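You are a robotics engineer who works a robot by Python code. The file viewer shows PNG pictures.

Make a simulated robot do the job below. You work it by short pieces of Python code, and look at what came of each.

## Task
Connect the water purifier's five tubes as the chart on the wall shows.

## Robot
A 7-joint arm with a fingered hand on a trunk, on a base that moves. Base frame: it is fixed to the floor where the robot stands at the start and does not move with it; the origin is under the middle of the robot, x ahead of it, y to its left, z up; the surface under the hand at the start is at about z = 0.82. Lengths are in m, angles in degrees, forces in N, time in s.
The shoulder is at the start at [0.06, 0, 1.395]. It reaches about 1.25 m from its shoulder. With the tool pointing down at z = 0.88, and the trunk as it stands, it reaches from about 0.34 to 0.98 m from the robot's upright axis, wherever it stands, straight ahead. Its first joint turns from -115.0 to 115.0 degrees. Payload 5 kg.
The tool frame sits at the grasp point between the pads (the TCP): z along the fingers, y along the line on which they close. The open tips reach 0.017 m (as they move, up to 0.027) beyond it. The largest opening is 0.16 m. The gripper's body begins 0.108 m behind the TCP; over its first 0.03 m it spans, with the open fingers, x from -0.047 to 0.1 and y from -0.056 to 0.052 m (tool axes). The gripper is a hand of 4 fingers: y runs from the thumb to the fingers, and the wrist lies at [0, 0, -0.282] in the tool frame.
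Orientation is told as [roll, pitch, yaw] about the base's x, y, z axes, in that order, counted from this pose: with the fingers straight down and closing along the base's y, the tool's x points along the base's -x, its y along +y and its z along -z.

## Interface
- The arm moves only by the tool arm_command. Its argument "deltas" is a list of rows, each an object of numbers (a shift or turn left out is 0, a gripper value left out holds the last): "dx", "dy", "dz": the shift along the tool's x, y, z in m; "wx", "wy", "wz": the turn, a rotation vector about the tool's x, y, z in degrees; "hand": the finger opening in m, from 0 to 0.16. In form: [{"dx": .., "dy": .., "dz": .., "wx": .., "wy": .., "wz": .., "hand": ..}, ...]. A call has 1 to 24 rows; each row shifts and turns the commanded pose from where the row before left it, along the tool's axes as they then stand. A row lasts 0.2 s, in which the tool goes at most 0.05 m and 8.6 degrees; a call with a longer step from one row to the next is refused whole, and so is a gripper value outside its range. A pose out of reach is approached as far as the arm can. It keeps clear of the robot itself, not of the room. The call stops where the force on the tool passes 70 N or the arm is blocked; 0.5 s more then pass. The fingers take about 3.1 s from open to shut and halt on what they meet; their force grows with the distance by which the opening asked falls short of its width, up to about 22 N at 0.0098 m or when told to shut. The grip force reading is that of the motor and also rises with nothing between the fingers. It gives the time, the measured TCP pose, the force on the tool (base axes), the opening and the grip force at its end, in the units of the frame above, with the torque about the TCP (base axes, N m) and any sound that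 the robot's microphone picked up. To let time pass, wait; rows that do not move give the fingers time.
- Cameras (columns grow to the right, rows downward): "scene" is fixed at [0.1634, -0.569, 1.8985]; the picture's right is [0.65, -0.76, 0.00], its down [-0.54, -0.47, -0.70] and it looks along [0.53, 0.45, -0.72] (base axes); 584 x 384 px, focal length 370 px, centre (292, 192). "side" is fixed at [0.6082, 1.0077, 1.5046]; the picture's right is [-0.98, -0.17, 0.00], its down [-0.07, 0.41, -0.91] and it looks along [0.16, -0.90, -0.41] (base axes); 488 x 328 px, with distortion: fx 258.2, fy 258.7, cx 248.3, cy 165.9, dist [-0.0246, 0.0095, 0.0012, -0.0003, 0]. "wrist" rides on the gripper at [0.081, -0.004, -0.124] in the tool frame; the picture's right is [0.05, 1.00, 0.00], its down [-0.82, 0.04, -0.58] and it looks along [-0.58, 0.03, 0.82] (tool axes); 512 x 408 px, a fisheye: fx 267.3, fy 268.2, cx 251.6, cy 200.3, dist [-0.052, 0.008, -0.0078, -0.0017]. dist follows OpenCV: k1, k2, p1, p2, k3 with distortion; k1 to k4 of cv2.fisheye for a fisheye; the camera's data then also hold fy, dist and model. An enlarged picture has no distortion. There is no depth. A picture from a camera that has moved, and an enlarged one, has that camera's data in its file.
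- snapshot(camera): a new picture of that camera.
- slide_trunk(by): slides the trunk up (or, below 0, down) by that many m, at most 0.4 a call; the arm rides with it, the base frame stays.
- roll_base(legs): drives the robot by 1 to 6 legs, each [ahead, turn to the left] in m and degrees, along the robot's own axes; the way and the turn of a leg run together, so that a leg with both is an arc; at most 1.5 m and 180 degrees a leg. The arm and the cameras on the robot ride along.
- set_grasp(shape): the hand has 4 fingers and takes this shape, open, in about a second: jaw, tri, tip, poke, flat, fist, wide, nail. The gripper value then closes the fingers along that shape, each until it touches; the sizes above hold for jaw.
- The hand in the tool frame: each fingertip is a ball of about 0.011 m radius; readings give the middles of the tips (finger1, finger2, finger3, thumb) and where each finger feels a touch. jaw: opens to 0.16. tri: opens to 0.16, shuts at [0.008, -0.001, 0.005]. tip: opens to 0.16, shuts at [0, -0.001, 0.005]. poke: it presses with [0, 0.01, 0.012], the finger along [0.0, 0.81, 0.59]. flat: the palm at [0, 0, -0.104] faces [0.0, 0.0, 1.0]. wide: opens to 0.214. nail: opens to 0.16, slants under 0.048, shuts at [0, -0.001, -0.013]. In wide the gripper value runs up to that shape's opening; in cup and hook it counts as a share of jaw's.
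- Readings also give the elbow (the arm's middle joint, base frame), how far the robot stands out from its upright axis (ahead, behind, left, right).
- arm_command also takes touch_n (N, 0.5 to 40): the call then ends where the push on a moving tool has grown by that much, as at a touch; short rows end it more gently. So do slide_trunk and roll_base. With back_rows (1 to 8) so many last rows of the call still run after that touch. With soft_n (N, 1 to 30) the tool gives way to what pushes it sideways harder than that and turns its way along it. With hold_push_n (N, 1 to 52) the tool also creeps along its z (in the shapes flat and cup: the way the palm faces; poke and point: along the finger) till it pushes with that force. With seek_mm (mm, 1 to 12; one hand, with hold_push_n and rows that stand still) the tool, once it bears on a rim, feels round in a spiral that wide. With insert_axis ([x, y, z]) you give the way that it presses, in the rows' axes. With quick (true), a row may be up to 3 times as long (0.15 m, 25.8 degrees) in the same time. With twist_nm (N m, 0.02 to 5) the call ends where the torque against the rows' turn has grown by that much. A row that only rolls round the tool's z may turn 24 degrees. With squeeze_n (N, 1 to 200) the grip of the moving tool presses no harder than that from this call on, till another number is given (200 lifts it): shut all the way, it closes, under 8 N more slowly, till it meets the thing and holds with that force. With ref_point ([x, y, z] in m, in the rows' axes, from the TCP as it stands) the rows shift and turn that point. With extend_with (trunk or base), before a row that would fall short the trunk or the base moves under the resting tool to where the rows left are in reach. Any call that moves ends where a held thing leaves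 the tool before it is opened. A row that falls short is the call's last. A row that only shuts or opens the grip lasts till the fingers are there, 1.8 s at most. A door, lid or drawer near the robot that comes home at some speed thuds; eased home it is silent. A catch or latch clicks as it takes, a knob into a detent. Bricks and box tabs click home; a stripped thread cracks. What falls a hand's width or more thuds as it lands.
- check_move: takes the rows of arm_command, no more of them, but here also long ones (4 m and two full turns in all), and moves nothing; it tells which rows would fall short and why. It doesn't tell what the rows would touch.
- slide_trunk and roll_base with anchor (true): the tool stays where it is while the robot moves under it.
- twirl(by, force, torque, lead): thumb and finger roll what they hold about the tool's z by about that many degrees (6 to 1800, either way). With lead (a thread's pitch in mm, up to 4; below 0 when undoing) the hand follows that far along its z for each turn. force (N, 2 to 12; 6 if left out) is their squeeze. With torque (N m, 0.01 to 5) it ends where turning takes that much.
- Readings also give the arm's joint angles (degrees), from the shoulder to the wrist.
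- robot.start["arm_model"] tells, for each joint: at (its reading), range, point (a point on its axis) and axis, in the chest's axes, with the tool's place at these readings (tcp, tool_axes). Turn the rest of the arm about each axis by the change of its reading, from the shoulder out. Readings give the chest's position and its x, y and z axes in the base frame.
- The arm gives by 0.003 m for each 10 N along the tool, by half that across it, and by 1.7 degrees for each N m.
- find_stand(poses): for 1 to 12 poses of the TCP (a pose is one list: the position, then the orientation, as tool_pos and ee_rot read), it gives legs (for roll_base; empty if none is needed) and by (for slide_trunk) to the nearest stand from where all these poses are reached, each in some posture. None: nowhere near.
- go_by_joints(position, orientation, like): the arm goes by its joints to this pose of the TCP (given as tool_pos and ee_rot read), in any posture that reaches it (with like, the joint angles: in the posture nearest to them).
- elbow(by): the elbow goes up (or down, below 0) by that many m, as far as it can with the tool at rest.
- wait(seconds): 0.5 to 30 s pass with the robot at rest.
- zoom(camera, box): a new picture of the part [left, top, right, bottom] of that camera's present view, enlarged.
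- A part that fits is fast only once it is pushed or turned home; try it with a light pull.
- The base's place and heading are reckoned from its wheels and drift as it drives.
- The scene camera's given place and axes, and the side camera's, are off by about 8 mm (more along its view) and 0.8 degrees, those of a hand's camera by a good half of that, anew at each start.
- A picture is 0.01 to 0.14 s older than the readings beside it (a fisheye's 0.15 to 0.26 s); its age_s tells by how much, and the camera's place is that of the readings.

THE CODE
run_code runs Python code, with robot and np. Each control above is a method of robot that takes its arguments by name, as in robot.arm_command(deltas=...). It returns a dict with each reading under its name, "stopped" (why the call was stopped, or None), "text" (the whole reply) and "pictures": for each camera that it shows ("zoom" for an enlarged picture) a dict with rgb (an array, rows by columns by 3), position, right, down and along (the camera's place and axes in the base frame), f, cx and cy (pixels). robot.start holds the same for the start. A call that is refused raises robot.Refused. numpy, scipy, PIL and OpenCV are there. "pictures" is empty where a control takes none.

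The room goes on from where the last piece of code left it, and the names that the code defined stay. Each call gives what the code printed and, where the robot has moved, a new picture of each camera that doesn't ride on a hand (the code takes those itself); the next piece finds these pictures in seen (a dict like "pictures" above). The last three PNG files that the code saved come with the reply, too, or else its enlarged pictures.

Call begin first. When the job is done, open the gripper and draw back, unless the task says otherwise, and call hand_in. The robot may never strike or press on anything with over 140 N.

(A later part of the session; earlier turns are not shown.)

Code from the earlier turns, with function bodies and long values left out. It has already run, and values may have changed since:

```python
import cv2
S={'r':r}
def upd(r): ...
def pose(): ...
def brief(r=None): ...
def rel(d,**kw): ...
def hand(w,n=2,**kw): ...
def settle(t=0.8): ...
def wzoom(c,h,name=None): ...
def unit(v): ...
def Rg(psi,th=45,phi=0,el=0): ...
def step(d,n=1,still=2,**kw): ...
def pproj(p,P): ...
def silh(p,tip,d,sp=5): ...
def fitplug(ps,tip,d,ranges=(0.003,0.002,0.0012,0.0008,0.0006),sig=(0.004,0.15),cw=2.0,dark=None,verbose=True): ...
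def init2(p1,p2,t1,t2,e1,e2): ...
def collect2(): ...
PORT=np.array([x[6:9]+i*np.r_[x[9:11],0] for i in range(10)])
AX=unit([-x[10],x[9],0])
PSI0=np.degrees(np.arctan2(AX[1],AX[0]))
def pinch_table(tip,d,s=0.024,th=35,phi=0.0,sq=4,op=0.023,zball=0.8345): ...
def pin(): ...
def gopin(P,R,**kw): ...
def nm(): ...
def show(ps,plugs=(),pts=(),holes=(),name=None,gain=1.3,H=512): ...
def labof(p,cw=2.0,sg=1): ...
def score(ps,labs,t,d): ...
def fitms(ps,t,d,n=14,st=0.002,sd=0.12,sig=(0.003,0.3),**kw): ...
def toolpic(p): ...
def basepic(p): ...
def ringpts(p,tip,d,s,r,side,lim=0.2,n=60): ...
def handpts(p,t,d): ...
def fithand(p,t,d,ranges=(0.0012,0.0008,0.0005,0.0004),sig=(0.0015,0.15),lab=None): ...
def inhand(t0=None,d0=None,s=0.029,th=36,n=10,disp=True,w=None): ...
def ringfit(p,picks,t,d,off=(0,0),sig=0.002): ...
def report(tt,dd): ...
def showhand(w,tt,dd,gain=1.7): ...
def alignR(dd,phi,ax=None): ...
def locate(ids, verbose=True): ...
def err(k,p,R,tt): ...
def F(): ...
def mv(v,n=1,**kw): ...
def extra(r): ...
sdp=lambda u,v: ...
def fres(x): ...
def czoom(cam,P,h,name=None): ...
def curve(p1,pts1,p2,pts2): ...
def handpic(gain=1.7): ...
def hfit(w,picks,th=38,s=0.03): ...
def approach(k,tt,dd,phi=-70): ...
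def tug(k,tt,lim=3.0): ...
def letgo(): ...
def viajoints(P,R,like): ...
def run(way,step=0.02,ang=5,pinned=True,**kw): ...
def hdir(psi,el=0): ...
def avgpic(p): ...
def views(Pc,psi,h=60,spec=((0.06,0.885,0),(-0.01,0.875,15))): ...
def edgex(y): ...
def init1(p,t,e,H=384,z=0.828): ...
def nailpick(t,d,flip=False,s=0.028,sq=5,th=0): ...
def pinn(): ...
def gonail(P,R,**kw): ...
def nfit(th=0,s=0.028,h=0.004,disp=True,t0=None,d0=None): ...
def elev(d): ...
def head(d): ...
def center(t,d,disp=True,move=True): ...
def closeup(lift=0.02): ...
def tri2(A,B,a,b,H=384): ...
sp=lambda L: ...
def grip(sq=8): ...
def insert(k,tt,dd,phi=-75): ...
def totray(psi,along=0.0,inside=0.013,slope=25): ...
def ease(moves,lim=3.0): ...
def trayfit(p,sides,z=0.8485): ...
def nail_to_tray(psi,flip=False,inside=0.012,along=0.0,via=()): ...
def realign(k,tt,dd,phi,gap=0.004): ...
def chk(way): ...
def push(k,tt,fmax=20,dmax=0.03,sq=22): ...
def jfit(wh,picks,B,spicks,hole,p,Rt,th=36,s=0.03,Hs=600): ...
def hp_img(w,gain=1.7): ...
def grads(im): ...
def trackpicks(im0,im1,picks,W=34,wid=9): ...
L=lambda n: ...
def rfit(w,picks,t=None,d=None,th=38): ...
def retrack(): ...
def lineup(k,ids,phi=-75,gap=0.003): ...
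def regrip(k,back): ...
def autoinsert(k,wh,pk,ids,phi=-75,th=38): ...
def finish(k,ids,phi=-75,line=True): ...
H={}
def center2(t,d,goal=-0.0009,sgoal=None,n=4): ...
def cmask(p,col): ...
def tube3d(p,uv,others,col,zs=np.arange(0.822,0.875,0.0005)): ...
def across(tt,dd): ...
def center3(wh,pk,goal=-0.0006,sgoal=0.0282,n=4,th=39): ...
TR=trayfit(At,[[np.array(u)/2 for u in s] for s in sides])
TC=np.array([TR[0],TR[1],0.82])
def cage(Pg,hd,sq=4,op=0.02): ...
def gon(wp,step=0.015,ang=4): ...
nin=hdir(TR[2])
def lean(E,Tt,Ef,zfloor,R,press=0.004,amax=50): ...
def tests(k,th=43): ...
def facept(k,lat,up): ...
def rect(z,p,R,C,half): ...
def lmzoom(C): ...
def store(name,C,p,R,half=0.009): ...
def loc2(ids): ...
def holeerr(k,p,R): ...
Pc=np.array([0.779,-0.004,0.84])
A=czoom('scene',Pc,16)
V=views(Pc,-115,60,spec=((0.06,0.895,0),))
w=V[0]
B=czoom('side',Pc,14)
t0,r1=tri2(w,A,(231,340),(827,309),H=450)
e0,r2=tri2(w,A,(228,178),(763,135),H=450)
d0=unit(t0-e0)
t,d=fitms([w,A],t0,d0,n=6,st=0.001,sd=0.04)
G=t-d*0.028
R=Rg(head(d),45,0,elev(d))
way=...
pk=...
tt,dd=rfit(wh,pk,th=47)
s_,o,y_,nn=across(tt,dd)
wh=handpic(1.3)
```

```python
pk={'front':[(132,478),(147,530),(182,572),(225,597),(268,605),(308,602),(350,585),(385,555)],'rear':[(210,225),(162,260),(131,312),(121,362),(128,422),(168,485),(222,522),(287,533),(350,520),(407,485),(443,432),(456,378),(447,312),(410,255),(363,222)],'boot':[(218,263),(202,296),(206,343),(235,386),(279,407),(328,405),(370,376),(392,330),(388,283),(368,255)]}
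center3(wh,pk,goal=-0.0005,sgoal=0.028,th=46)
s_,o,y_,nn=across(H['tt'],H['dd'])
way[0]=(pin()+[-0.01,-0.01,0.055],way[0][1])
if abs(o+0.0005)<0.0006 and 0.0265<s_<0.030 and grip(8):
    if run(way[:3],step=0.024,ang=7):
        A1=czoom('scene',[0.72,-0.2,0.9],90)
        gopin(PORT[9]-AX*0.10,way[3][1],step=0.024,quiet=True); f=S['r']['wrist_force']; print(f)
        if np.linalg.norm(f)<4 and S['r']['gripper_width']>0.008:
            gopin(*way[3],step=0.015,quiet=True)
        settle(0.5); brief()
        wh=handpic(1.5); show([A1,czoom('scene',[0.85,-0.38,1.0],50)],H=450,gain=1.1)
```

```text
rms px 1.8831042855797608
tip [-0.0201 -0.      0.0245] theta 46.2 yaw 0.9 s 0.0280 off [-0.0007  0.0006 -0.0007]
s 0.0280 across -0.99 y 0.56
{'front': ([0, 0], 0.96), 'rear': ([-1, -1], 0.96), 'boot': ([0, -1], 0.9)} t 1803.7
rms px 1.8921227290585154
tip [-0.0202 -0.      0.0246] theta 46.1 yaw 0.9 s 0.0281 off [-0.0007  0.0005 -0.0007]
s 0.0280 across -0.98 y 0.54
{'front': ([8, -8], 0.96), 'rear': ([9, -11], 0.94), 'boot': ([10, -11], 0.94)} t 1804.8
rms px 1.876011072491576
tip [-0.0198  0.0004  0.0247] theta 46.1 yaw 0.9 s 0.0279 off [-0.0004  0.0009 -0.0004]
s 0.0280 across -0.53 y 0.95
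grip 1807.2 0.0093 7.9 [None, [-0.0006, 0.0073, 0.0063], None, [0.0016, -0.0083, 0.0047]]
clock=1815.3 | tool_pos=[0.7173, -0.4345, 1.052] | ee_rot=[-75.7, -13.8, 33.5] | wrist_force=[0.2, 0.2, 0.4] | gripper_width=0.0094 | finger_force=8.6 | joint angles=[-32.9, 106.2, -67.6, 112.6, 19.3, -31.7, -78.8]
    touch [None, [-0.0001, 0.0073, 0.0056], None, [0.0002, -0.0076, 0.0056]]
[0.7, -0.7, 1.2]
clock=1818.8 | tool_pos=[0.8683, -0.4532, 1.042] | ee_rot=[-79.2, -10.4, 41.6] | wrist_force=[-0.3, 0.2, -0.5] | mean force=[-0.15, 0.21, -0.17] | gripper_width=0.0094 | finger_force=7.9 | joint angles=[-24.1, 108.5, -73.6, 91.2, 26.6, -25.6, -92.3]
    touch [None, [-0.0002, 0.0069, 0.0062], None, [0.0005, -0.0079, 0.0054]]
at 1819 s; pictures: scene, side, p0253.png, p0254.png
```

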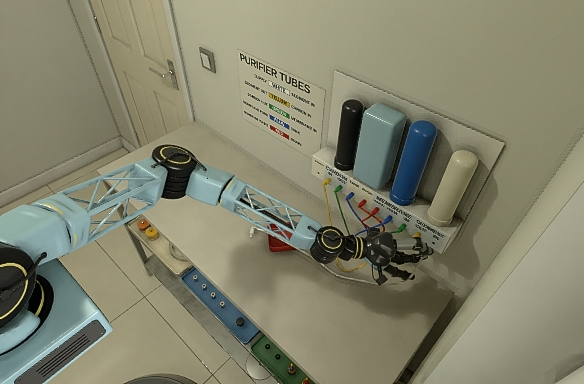

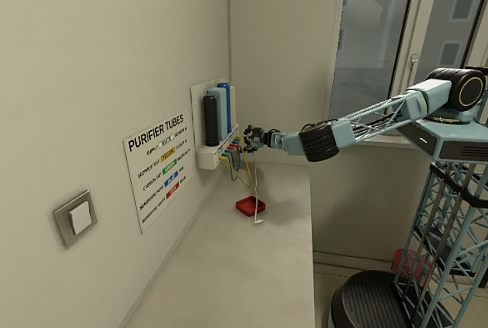

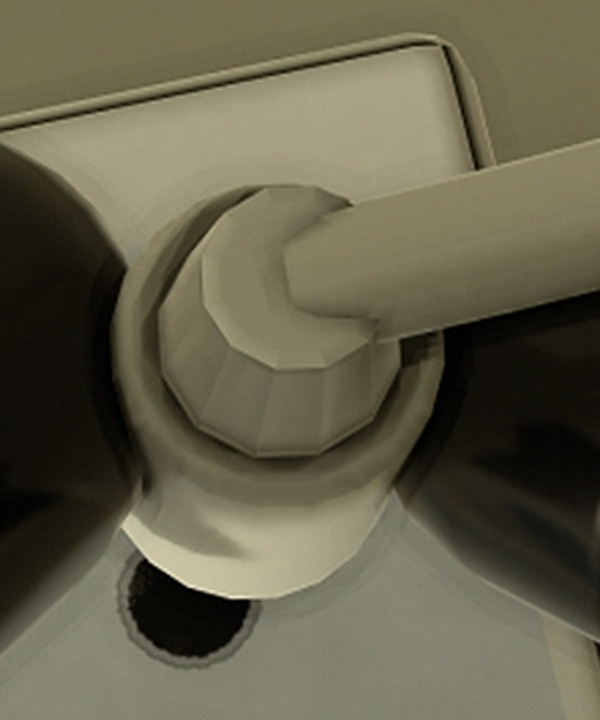

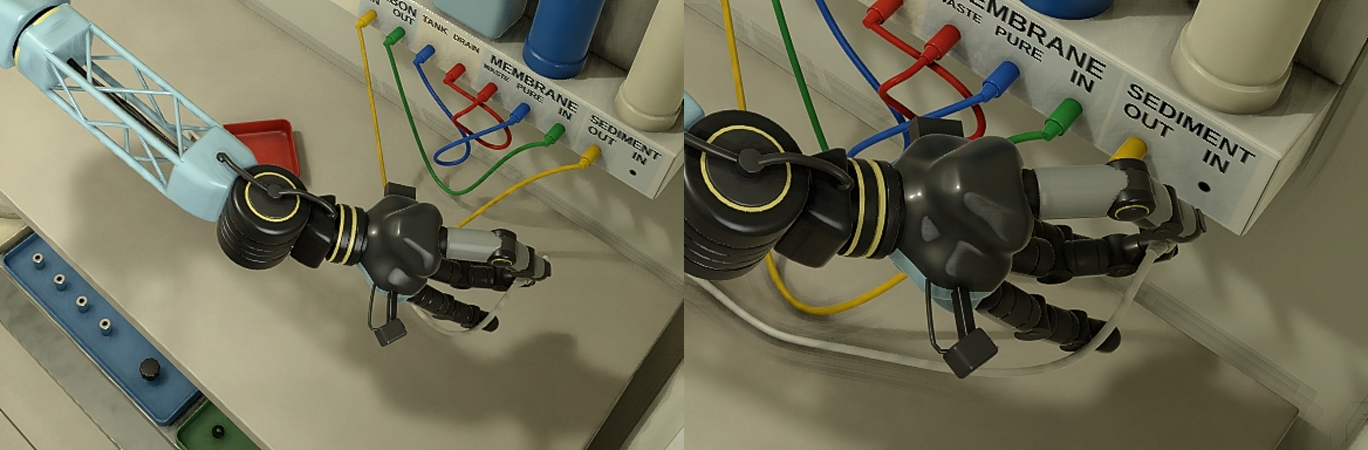

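```python
pk={'front':[(122,527),(143,557),(180,584),(220,597),(263,599),(305,588),(343,566),(370,535)],'rear':[(250,185),(215,194),(165,225),(126,275),(112,335),(120,398),(172,468),(225,497),(290,503),(355,486),(413,440),(441,372)],'boot':[(352,205),(305,186),(260,188),(222,215),(202,260),(205,308),(235,349),(280,369),(328,367),(368,342)]}
ok=autoinsert(9,wh,pk,['ut','cornerR','in7'],-75,th=44); print(ok); brief()
show([H['last'],czoom('side',PORT[9]-AX*0.015,12),czoom('scene',PORT[9]-AX*0.05,45)],H=384,gain=1.1)
```

```text
rms px 1.5088434614595325
tip [-0.021 -0.002  0.025] theta 43.8 yaw -1.5 s 0.0291 off [-0.0001 -0.0003 -0.0001]
{'front': ([0, 0], 0.89), 'rear': ([0, 1], 0.9), 'boot': ([0, 0], 0.87)} t 1820.5
rms px 1.5153179334755889
tip [-0.0212 -0.002   0.0251] theta 43.7 yaw -1.5 s 0.0292 off [-0.     -0.0003 -0.0001]
marks [0.99, 0.86, 0.98] 3 corr mm [-1.2  2.1 -1.4]
tip err mm [-3.1 -2.8 -1.3] axis err [0.  0.1] [ 0.1  0.3 -0.4]
{'front': ([0, 0], 0.83), 'rear': ([0, 1], 0.91), 'boot': ([0, 0], 0.88)} t 1821.2
rms px 1.5156413223023855
tip [-0.0212 -0.002   0.0252] theta 43.7 yaw -1.5 s 0.0292 off [-0.     -0.0003 -0.0001]
marks [0.98, 0.93, 0.98] 3 corr mm [-1.4  1.9 -1.2]
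tip err mm [-3.7 -0.3  0.6] axis err [0.  0.1] [-0.1 -0.  -0.1]
cmd -1.7 depth -0.5 [ 0.1 -0.3 -0.1] 
cmd 0.3 depth 1.8 [-1.2  0.2  0.1] 
cmd 2.3 depth 4.7 [-1.3  0.2  0.4] 
cmd 4.3 depth 4.6 [-2.4  0.3  0.7] 
cmd 6.3 depth 6.6 [-4.1  0.9  1. ] 
cmd 8.3 depth 9.1 [-3.5 -0.1  0.4] 
cmd 10.3 depth 10.4 [-5.6  0.2  0.5] 
eased [-2.  -0.5  1.4]
regrip 0.0093 [ 0.6 -0.4  1.3] depth 0.010811788154117605
cmd 12.8 depth 11.1 [-3.2  0.2 -0.6] 
cmd 14.8 depth 11.4 [-6.5  0.5 -0.5] 
cmd 16.8 depth 12.0 [-10.    0.2  -0.3] 
cmd 17.8 depth 13.4 [-11.1   0.5  -0.6] 
cmd 18.8 depth 13.7 [-11.5   0.6  -0.5] 
cmd 19.8 depth 13.2 [-13.    0.2  -0.4] 
cmd 20.8 depth 14.0 [-14.5   0.4  -0.7] 
cmd 21.8 depth 16.9 [-12.7  -0.3  -0.4] ['heard: snap']
cmd 22.8 depth 16.8 [-11.4   0.4  -0.8] 
cmd 23.8 depth 17.2 [-11.2   0.8  -0.9] 
cmd 24.8 depth 18.6 [-13.2   0.7   1.1] 
cmd 25.8 depth 18.8 [-15.4   0.9   1. ] 
tug: depth before 18.8, under pull 17.2 [4.8 1.2 0.6] []
relaxed [1.4 0.9 0.6]
True
clock=1853.1 | tool_pos=[0.858, -0.4338, 1.0496] | ee_rot=[-78.0, -9.2, 41.2] | wrist_force=[0.4, -0.2, -0.1] | gripper_width=0.0296 | finger_force=0.0 | joint angles=[-26.6, 106.0, -71.8, 94.8, 23.9, -26.0, -92.7]
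at 1853 s; pictures: scene, side, p0255.png
```

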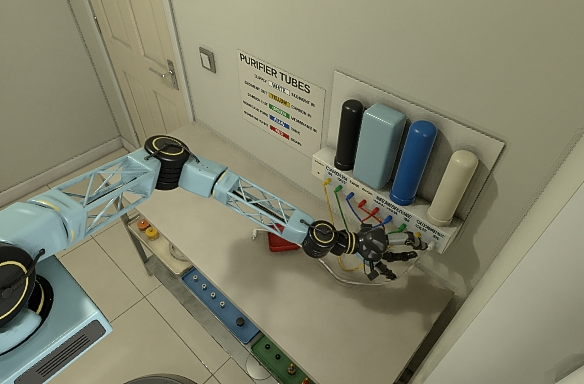

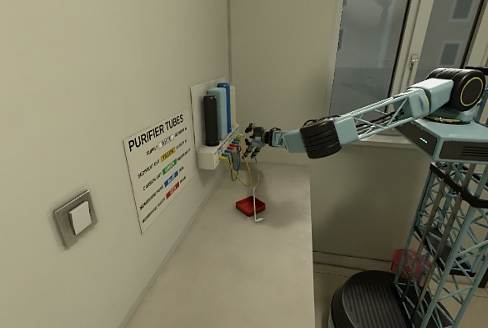

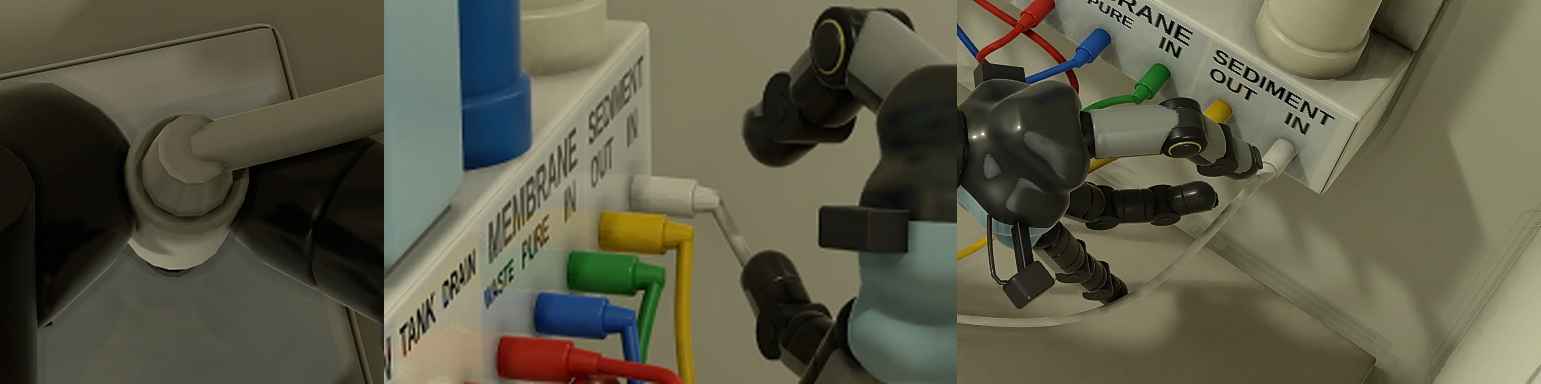

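```python
zt=pose()[1][:,2]
ease([-zt*0.04+[0,0,0.01],[-0.04,0.03,0.03]],lim=2.5)
run([(np.array([0.72,-0.30,1.13]),Rg(-10,35,-60)),(np.array([0.62,-0.12,1.12]),Rg(-30,10,-20)),(np.array([0.56,0.12,1.10]),Rg(-60,0,0))],step=0.03); settle(0.5)
A=czoom('scene',[0.77,-0.15,0.88],75); B=czoom('side',[0.74,0.0,0.85],30); show([A,B],H=500,gain=1.1)
```

```text
[ 0.836 -0.408  1.067] [-0.1  0.   0.3] None
[ 0.797 -0.379  1.1  ] [-0.1 -0.2 -0.2] None
clock=1865.2 | tool_pos=[0.5621, 0.1183, 1.1054] | ee_rot=[0.2, 0.0, -59.9] | wrist_force=[0.1, -0.2, -0.4] | gripper_width=0.0293 | finger_force=0.2 | joint angles=[-46.5, 39.1, -39.6, 126.0, 50.3, 31.7, -61.8]
at 1866 s; pictures: scene, side, p0256.png, p0257.png
```

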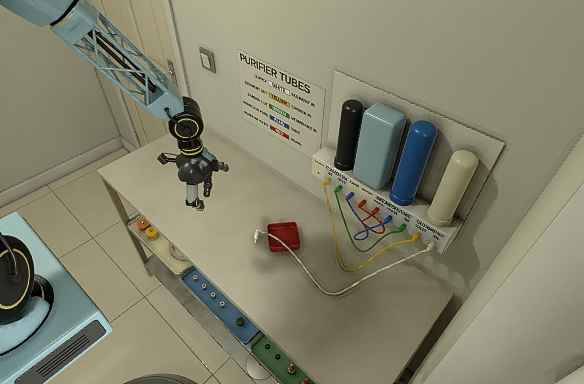

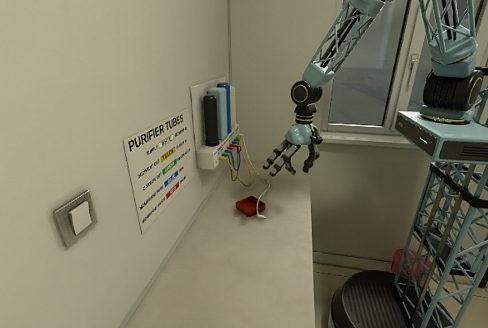

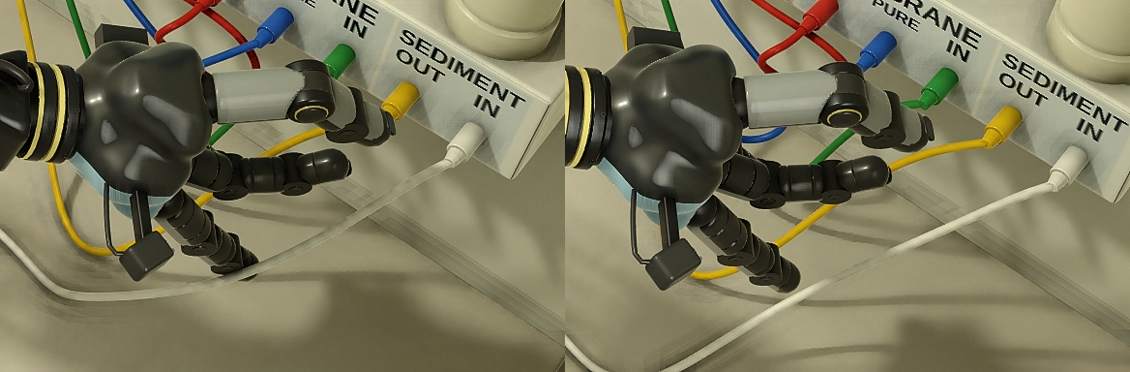

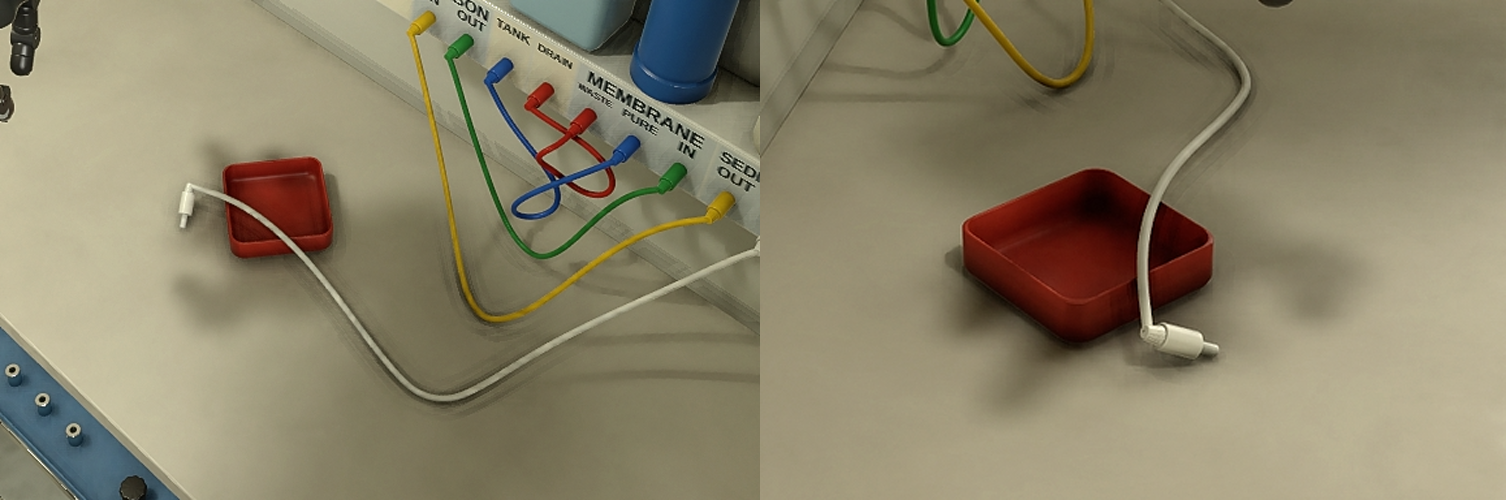

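```python
E,r1=tri2(A,B,(189,188),(1148,335),H=500); T,r2=tri2(A,B,(182,226),(1218,350),H=500); print(E,T,r1,r2,head(T-E),elev(unit(T-E)))
run([(np.array([0.66,0.03,1.0]),Rg(-80,0,0)),(np.array([0.74,-0.01,0.92]),Rg(-85,0,0))],step=0.025); settle(0.6)
Pc=np.array([0.735,0.0,0.855]); w=avgpic(wzoom(Pc,110)); B=czoom('side',Pc,18); A=czoom('scene',Pc,24); show([w,B,A],pts=[E],H=420,gain=1.1); print(S['r']['elbow'])
```

```text
[0.7195 0.0719 0.8435] [0.6853 0.0517 0.8252] [0.0021, 0.0021] [0.0004, 0.0004] -149.4661181837191 -24.81495174541239
clock=1869.0 | tool_pos=[0.743, -0.01, 0.9264] | ee_rot=[-0.2, -0.3, -85.0] | wrist_force=[0.2, -0.2, -0.7] | gripper_width=0.0293 | finger_force=0.1 | joint angles=[-24.9, 67.7, -36.0, 95.4, 60.0, 38.8, -49.2]
[0.4995, 0.1744, 1.5563]
at 1870 s; pictures: scene, side, p0258.png
```

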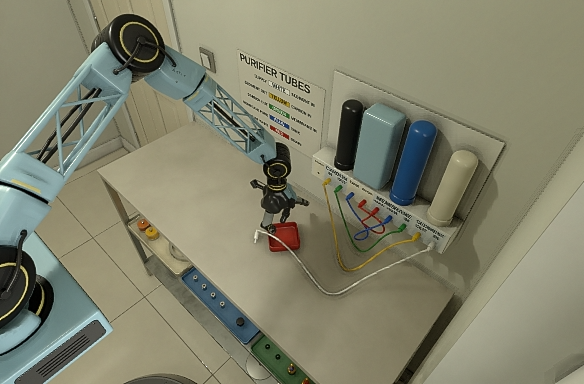

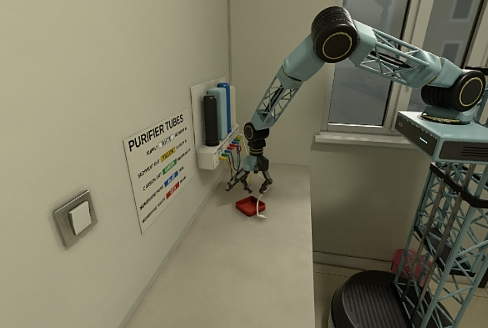

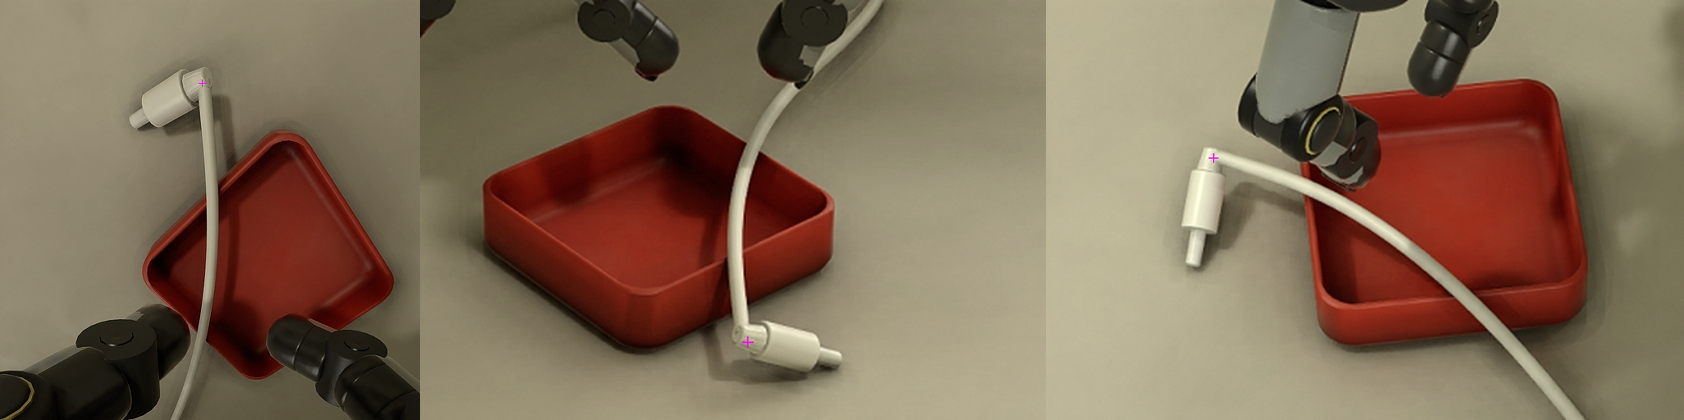

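```python
_cm=cmask
def cmask(p,col):
    if col!='white': return _cm(p,col)
    im=np.asarray(p['rgb']).astype(float); m=(im[...,1]>im[...,0]*0.8)&(im[...,1]>70)
    return cv2.GaussianBlur(np.minimum(cv2.distanceTransform(m.astype(np.uint8),cv2.DIST_L2,5),14),(0,0),1.0)
k4=w['rgb'].shape[0]/420; TP=[]
for uv in [(212,205),(212,225),(211,250),(210,275)]:
    P,sc=tube3d(w,np.array(uv)*k4,[A],'white',zs=np.arange(0.849,0.862,0.0005)); TP.append(P); print(np.round(P,4),round(sc,2),round(np.linalg.norm(P-E),3))
Pg=TP[1]; hd=head(TP[3]-TP[0]); print(hd); R2=Rg(hd,0,0,0)
if 0.851<Pg[2]<0.860:
    upd(robot.set_grasp(shape='nail')); hand(0.022,2)
    gonail(Pg+[0,0,0.03],R2,step=0.012,quiet=True); gonail(Pg+[0,0,0.0075],R2,step=0.005,touch_n=2,quiet=True); settle(0.5); brief()
    w1=avgpic(wzoom(Pg,50))
    hand(0.0,2,squeeze_n=4); brief()
    w2=wzoom([252,185],70)
    rel([0,0,0.03],step=0.008,quiet=True); settle(0.5)
    show([w1,w2,czoom('side',pinn()+[0,0.03,-0.02],20)],H=384,gain=1.1)
```

```text
[0.7299 0.0243 0.853 ] 0.85 0.05
[0.731 0.015 0.854] 0.85 0.059
[0.732  0.0025 0.855 ] 0.81 0.071
[ 0.733  -0.0112  0.855 ] 0.81 0.085
-85.03447645110296
clock=1878.0 | tool_pos=[0.7317, 0.0135, 0.8478] | ee_rot=[0.2, 0.1, -85.5] | wrist_force=[0.5, 0.3, 1.0] | mean force=[-0.14, -0.26, 0.95] | gripper_width=0.0222 | finger_force=0.1 | joint angles=[-24.0, 73.3, -31.1, 93.4, 64.8, 33.2, -50.9]
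    touch [None, None, None, [-0.0014, -0.0153, -0.0027]]
clock=1879.7 | tool_pos=[0.732, 0.0141, 0.8477] | ee_rot=[0.2, 0.1, -85.5] | wrist_force=[0.3, 0.7, 2.2] | mean force=[-0.69, -0.05, 1.76] | gripper_width=0.0003 | finger_force=4.0 | joint angles=[-24.1, 73.2, -31.1, 93.4, 64.8, 33.3, -50.8]
    touch [None, None, [-0.031, 0.1134, 0.0005], [0.0012, -0.0107, -0.0008]]
at 1882 s; pictures: scene, side, p0259.png
```

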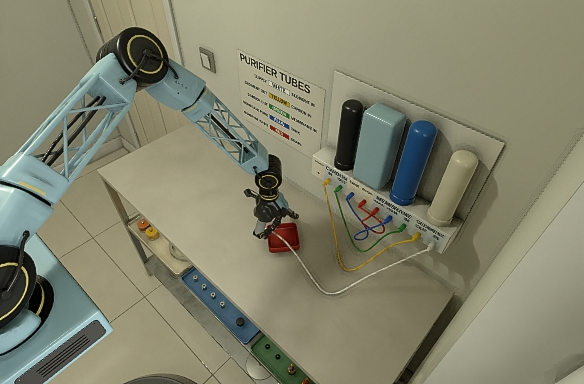

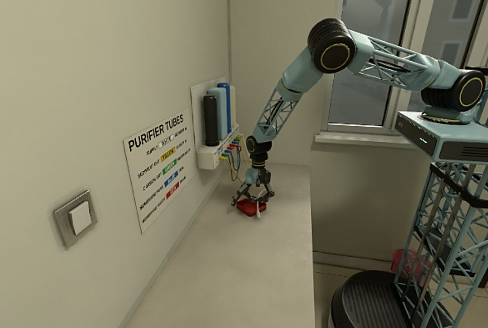

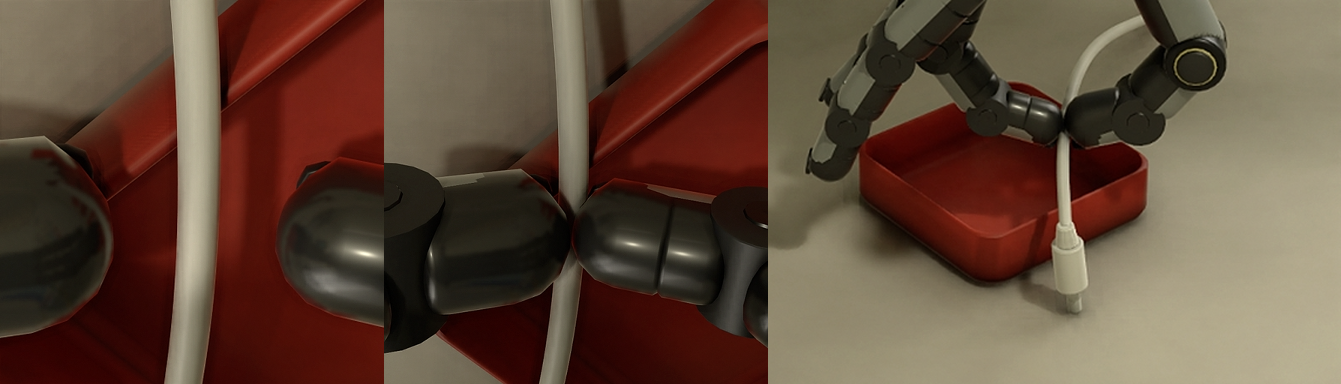

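```python
R2=Rg(-85,0,4,-4)
gon([([0.732,0.014,0.935],R2),([0.775,-0.085,0.935],R2),([0.77,-0.075,0.93],R2)],step=0.015); settle(1.5)
Ef=TC-nin*(0.0535-0.023)-hdir(TR[2]+90)*0.002; Tt=Ef+hdir(38)*0.034
Bq=czoom('side',Tt+[0,-0.02,0.06],18); wq=avgpic(wzoom(Tt+[0,0,0.06],80)); Aq=czoom('scene',[0.78,-0.2,0.9],70)
rim=[TC+hdir(TR[2]+90*k)*0.0535+hdir(TR[2]+90*k+90)*a+[0,0,0.0285] for k in range(4) for a in (-0.03,0.03)]
show([Bq,wq],pts=[np.r_[Tt[:2],0.823]]+rim,H=450,gain=1.1); show([Aq],H=450,gain=1.1)
```

```text
clock=1885.6 | tool_pos=[0.7711, -0.0727, 0.9194] | ee_rot=[4.3, 4.1, -84.9] | wrist_force=[0.2, -0.3, -0.2] | gripper_width=0.0003 | finger_force=4.3 | joint angles=[-14.8, 67.6, -32.1, 92.7, 64.7, 37.9, -60.1]
at 1888 s; pictures: scene, side, p0260.png, p0261.png
```

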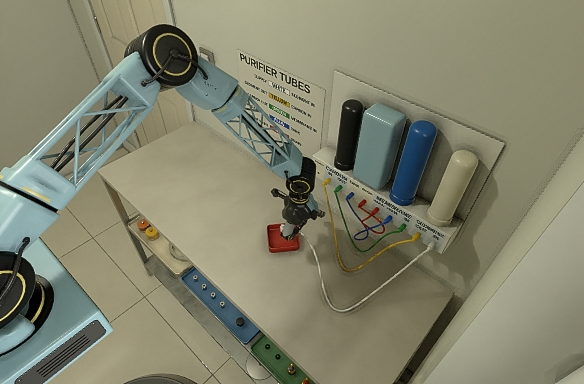

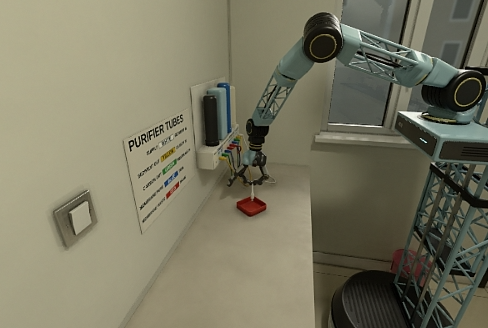

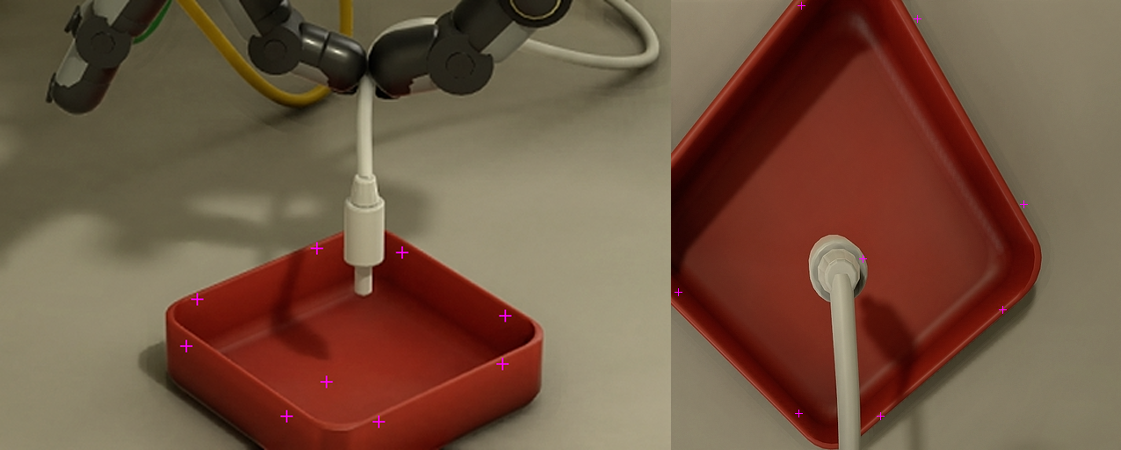

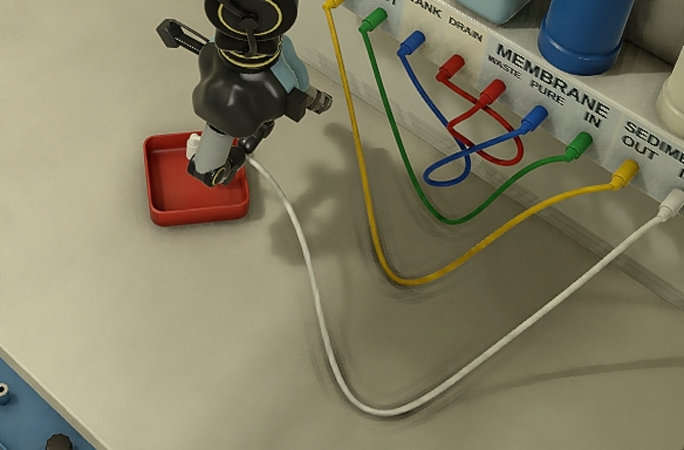

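```python
TC=TC+[-0.003,-0.005,0]
Ef=TC-nin*(0.0535-0.023)-hdir(TR[2]+90)*0.0; Tt=Ef+hdir(38)*0.034
R2=Rg(-102,0,4,-4); gonail(np.r_[(Tt-hdir(84)*0.058)[:2],0.93],R2,step=0.008,ang=3,quiet=True); settle(1.5)
Bq=czoom('side',Tt+[0,-0.02,0.06],18); wq=avgpic(wzoom(Tt+[0,0,0.06],80)); show([Bq,wq],pts=[np.r_[Tt[:2],0.823]],H=450,gain=1.1)
```

```text
at 1893 s; pictures: scene, side, p0262.png
```

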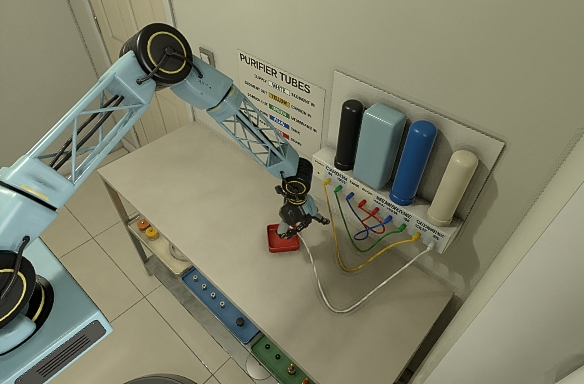

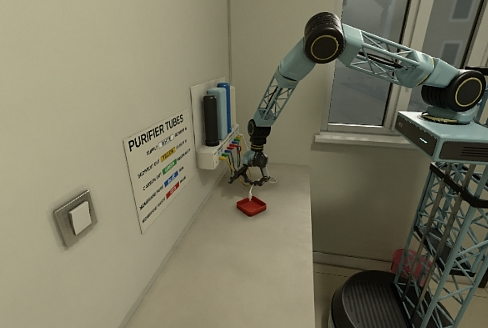

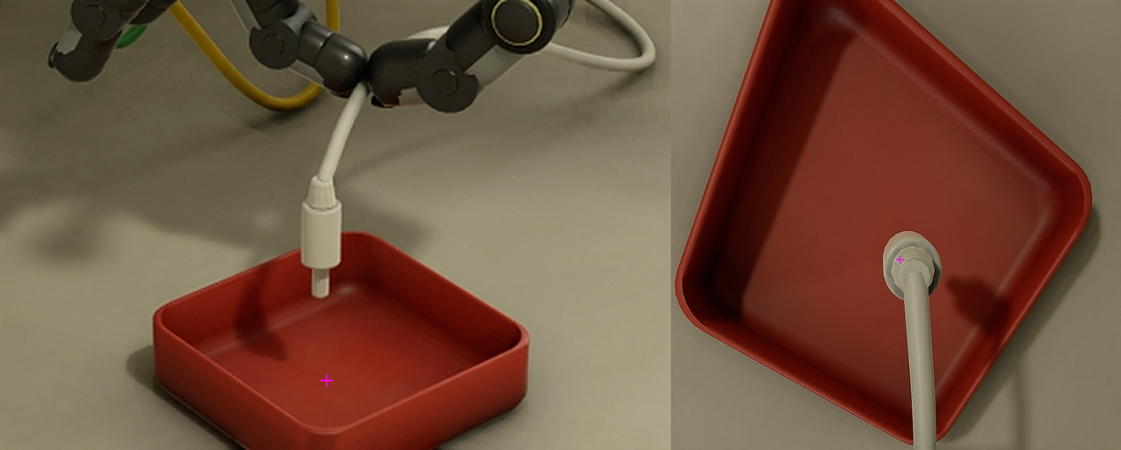

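```python
E,r1=tri2(Bq,wq,(322,181),(916,273),H=450); print(E,r1,E-pinn())
lean(E,Tt,Ef,0.8235,R2,amax=47)
print(pinn()); B00=czoom('side',Tt+[0,-0.02,0.04],18)
if pinn()[2]>0.861: rel([0,0,0.860-pinn()[2]],step=0.004,quiet=True,touch_n=1.5); settle(0.5)
hand(0.008,1); hand(0.02,1); settle(0.7); rel([0,0,0.05],step=0.01,quiet=True)
upd(robot.set_grasp(shape='tip')); hand(0.05,1); settle(0.5)
Pc=np.array([0.755,-0.028,0.84])
B=czoom('side',Pc,16); w=avgpic(wzoom(Pc,70)); show([B00],H=384,gain=1.1); show([B,w],H=450,gain=1.1)
```

```text
[ 0.7715 -0.0159  0.9117] [0.0001, 0.0001] [ 0.0073  0.06   -0.0172]
clock=1900.9 | tool_pos=[0.7367, -0.0989, 0.8559] | ee_rot=[4.3, 3.9, -102.1] | wrist_force=[0.0, -0.8, 0.5] | mean force=[0.15, 0.07, -0.01] | gripper_width=0.0003 | finger_force=4.0 | joint angles=[-12.0, 71.6, -29.2, 95.2, 73.6, 31.6, -53.8]
[ 0.7346 -0.0993  0.8688]
at 1912 s; pictures: scene, side, p0263.png, p0264.png
```

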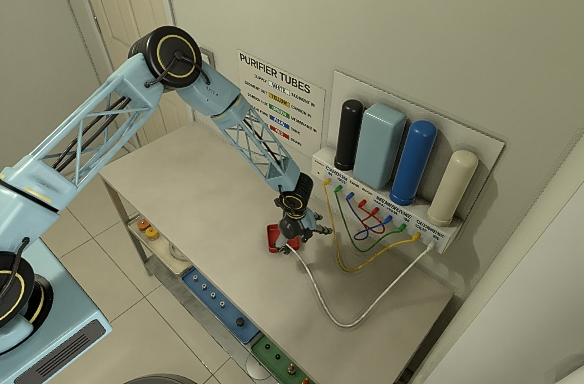

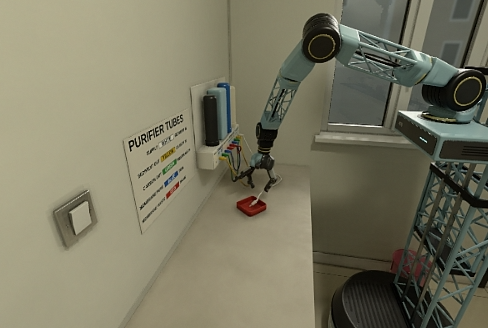

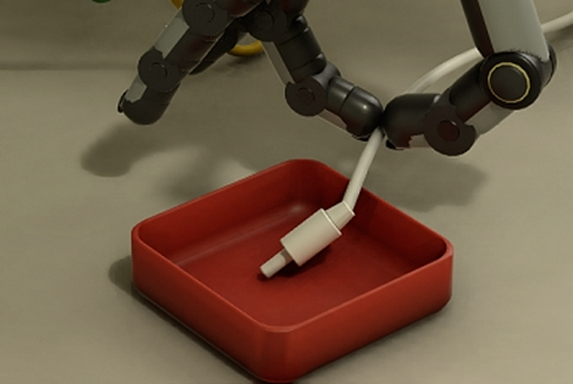

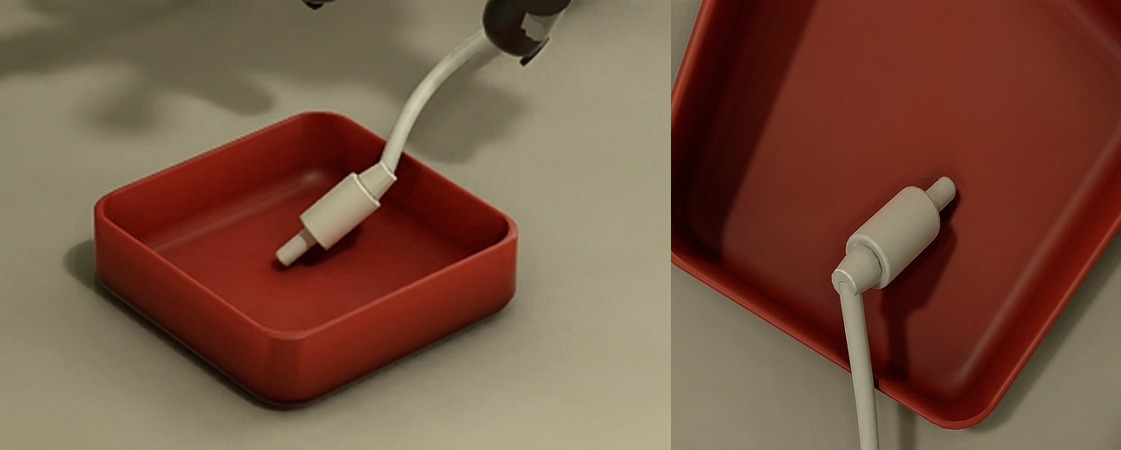

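```python
t0,r1=tri2(B,w,(281,261),(947,186),H=450); e0,r2=tri2(B,w,(388,170),(845,283),H=450); print(t0,r1,e0,r2,np.linalg.norm(t0-e0))
d0=unit(t0-e0); t,d=fitms([w,B],t0,d0,n=6,st=0.001,sd=0.04); show([B,w],[(t,d)],H=384,gain=1.1)
G=t-d*0.028; R=Rg(head(d),42,0,elev(d)); print(G)
run([(np.array([0.72,-0.05,0.97]),Rg(-50,0,0))],step=0.02)
viajoints(np.array([0.72,-0.04,0.98]),Rg(0,0,0),[15,58,12,102,-22,22,-78])
run([(np.r_[G[:2],0.90],R)],step=0.02); hand(0.025,2)
gopin(G+[0,0,0.02],R,step=0.008,quiet=True); gopin(G,R,step=0.004,touch_n=2.5,quiet=True); settle(0.6); brief()
wh=handpic(1.3)
way=[(pin()+[0,0,0.05],Rg(28,42,0,-32)),(np.array([0.78,-0.02,0.95]),Rg(5,42,-12,-26)),(np.array([0.81,-0.015,1.01]),Rg(-5,42,-52,-12)),(PORT[0]-AX*0.046,Rg(PSI0,41,-75))]
chk(way+tests(0,41)); print(S['r']['elbow'])
```

```text
[ 0.7726 -0.0218  0.8278] [0.0002, 0.0002] [ 0.7388 -0.0387  0.8573] [0.0002, 0.0002] 0.04797684515238175
scores [np.float64(0.97), np.float64(0.97), np.float64(0.97), np.float64(0.97), np.float64(0.97)] tip [ 0.7731 -0.022   0.8279] d [ 0.7092  0.3449 -0.6149] heading 25.9 elev -37.9
[ 0.7532 -0.0317  0.8451]
clock=1914.2 | tool_pos=[0.7212, -0.0501, 0.9766] | ee_rot=[-0.5, 0.0, -49.7] | wrist_force=[0.0, 0.6, 0.4] | gripper_width=0.0508 | finger_force=0.0 | joint angles=[-19.4, 59.6, -31.9, 101.0, 51.3, 35.4, -83.9]
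clock=1917.4 | tool_pos=[0.7188, -0.0408, 0.9801] | ee_rot=[-0.3, 0.1, 0.1] | wrist_force=[-0.7, 0.3, 0.2] | gripper_width=0.0508 | finger_force=0.1 | joint angles=[12.1, 54.2, 11.4, 101.4, -21.7, 26.7, -75.9]
clock=1919.1 | tool_pos=[0.7556, -0.029, 0.9054] | ee_rot=[0.3, -4.3, 25.8] | wrist_force=[0.7, -0.1, -0.3] | gripper_width=0.0508 | finger_force=0.1 | joint angles=[15.2, 63.3, 16.0, 95.5, -32.7, 21.9, -93.7]
clock=1924.6 | tool_pos=[0.7519, -0.0317, 0.8511] | ee_rot=[0.0, -4.1, 26.0] | wrist_force=[0.1, 0.1, 0.3] | mean force=[-0.02, 0.25, -0.18] | gripper_width=0.0251 | finger_force=0.0 | joint angles=[13.7, 68.5, 13.7, 92.8, -34.0, 18.8, -92.7]
9 every row is in reach
fingertips at the last pose, as now bent (base frame): [[0.902, -0.003, 0.917], [0.922, -0.023, 1.021], [0.942, 0.038, 0.934], [0.914, -0.034, 1.067]]
[0.5296, -0.103, 1.542]
at 1925 s; pictures: scene, side, p0265.png, p0266.png
```

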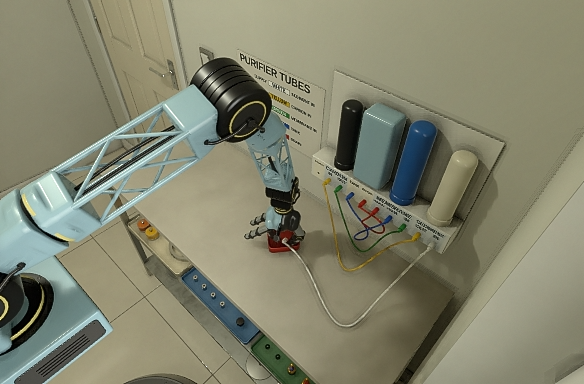

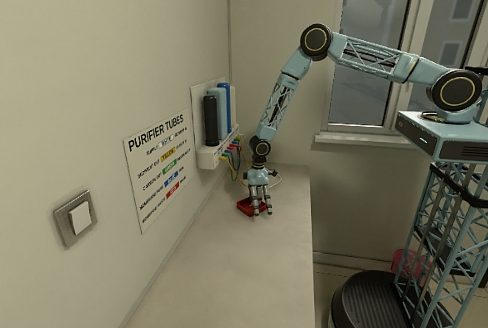

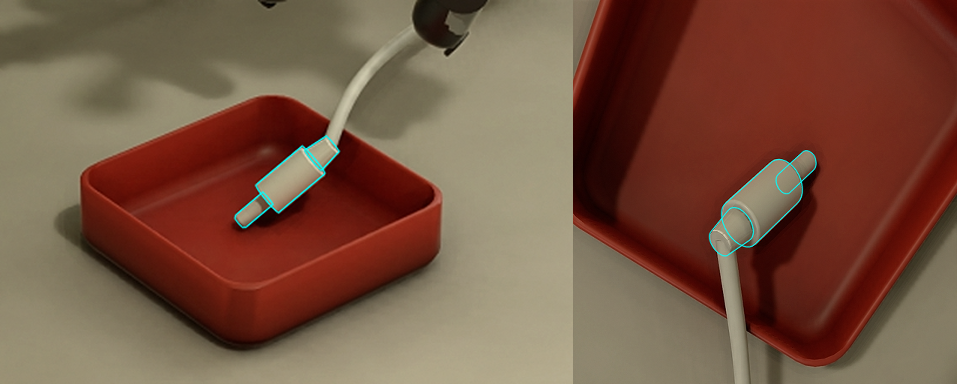

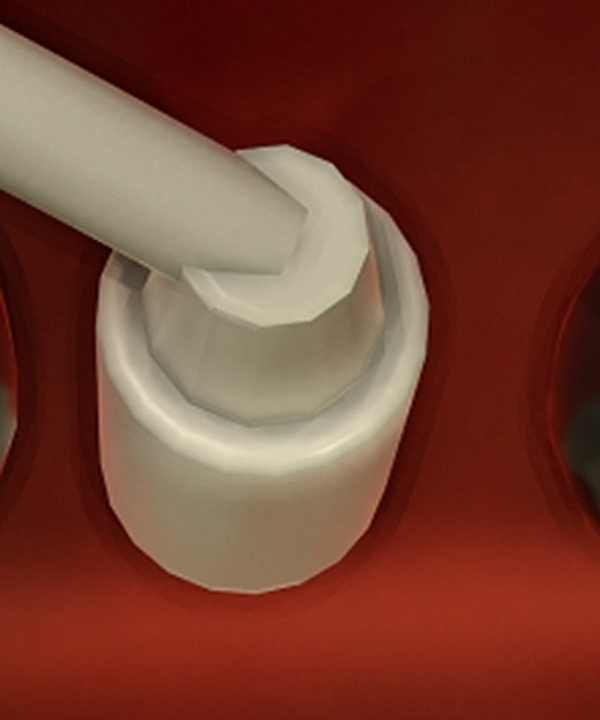

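```python
pk={'front':[(101,462),(110,505),(135,545),(170,574),(212,591),(258,593),(300,583),(338,561),(368,528)],'rear':[(113,248),(99,285),(97,330),(112,385),(155,437),(215,468),(280,474),(345,453),(400,405),(427,340),(425,285),(400,230),(368,196)],'boot':[(238,152),(286,145),(331,162),(362,198),(370,247),(352,292),(312,321),(263,326),(217,309),(186,272)]}
center3(wh,pk,goal=-0.0007,sgoal=0.0283,th=42,n=5)
s_,o,y_,nn=across(H['tt'],H['dd'])
if abs(o+0.0007)<0.0006 and 0.0265<s_<0.030 and grip(8):
    run(way,step=0.024,ang=7); settle(0.5)
    wh=handpic(1.4); show([czoom('scene',[0.85,-0.18,0.95],75)],H=450,gain=1.1)
```

```text
rms px 1.3879203609011865
tip [-0.0212 -0.0018  0.0245] theta 41.2 yaw 0.0 s 0.0288 off [ 0.0004 -0.0008  0.0005]
s 0.0288 across 0.68 y -0.80
{'front': ([24, 23], 0.93), 'rear': ([28, 26], 0.97), 'boot': ([30, 28], 0.95)} t 1925.7
rms px 1.4027454936030863
tip [-0.0222 -0.0005  0.0239] theta 41.2 yaw 0.0 s 0.0291 off [-0.0002  0.0005 -0.0003]
s 0.0284 across -0.60 y 0.46
grip 1927.9 0.0084 8.2 [None, [0.0002, 0.0082, 0.0054], None, [-0.0001, -0.0079, 0.0056]]
clock=1933.9 | tool_pos=[0.8815, -0.0233, 1.0446] | ee_rot=[-78.7, -9.4, 38.1] | wrist_force=[-0.5, -0.1, 0.3] | gripper_width=0.0075 | finger_force=7.5 | joint angles=[-59.4, 99.9, -65.0, 91.0, -31.8, 18.7, -33.1]
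    touch [None, [0.0003, 0.0088, 0.0064], None, [0.0005, -0.007, 0.0051]]
at 1934 s; pictures: scene, side, p0267.png, p0268.png
```

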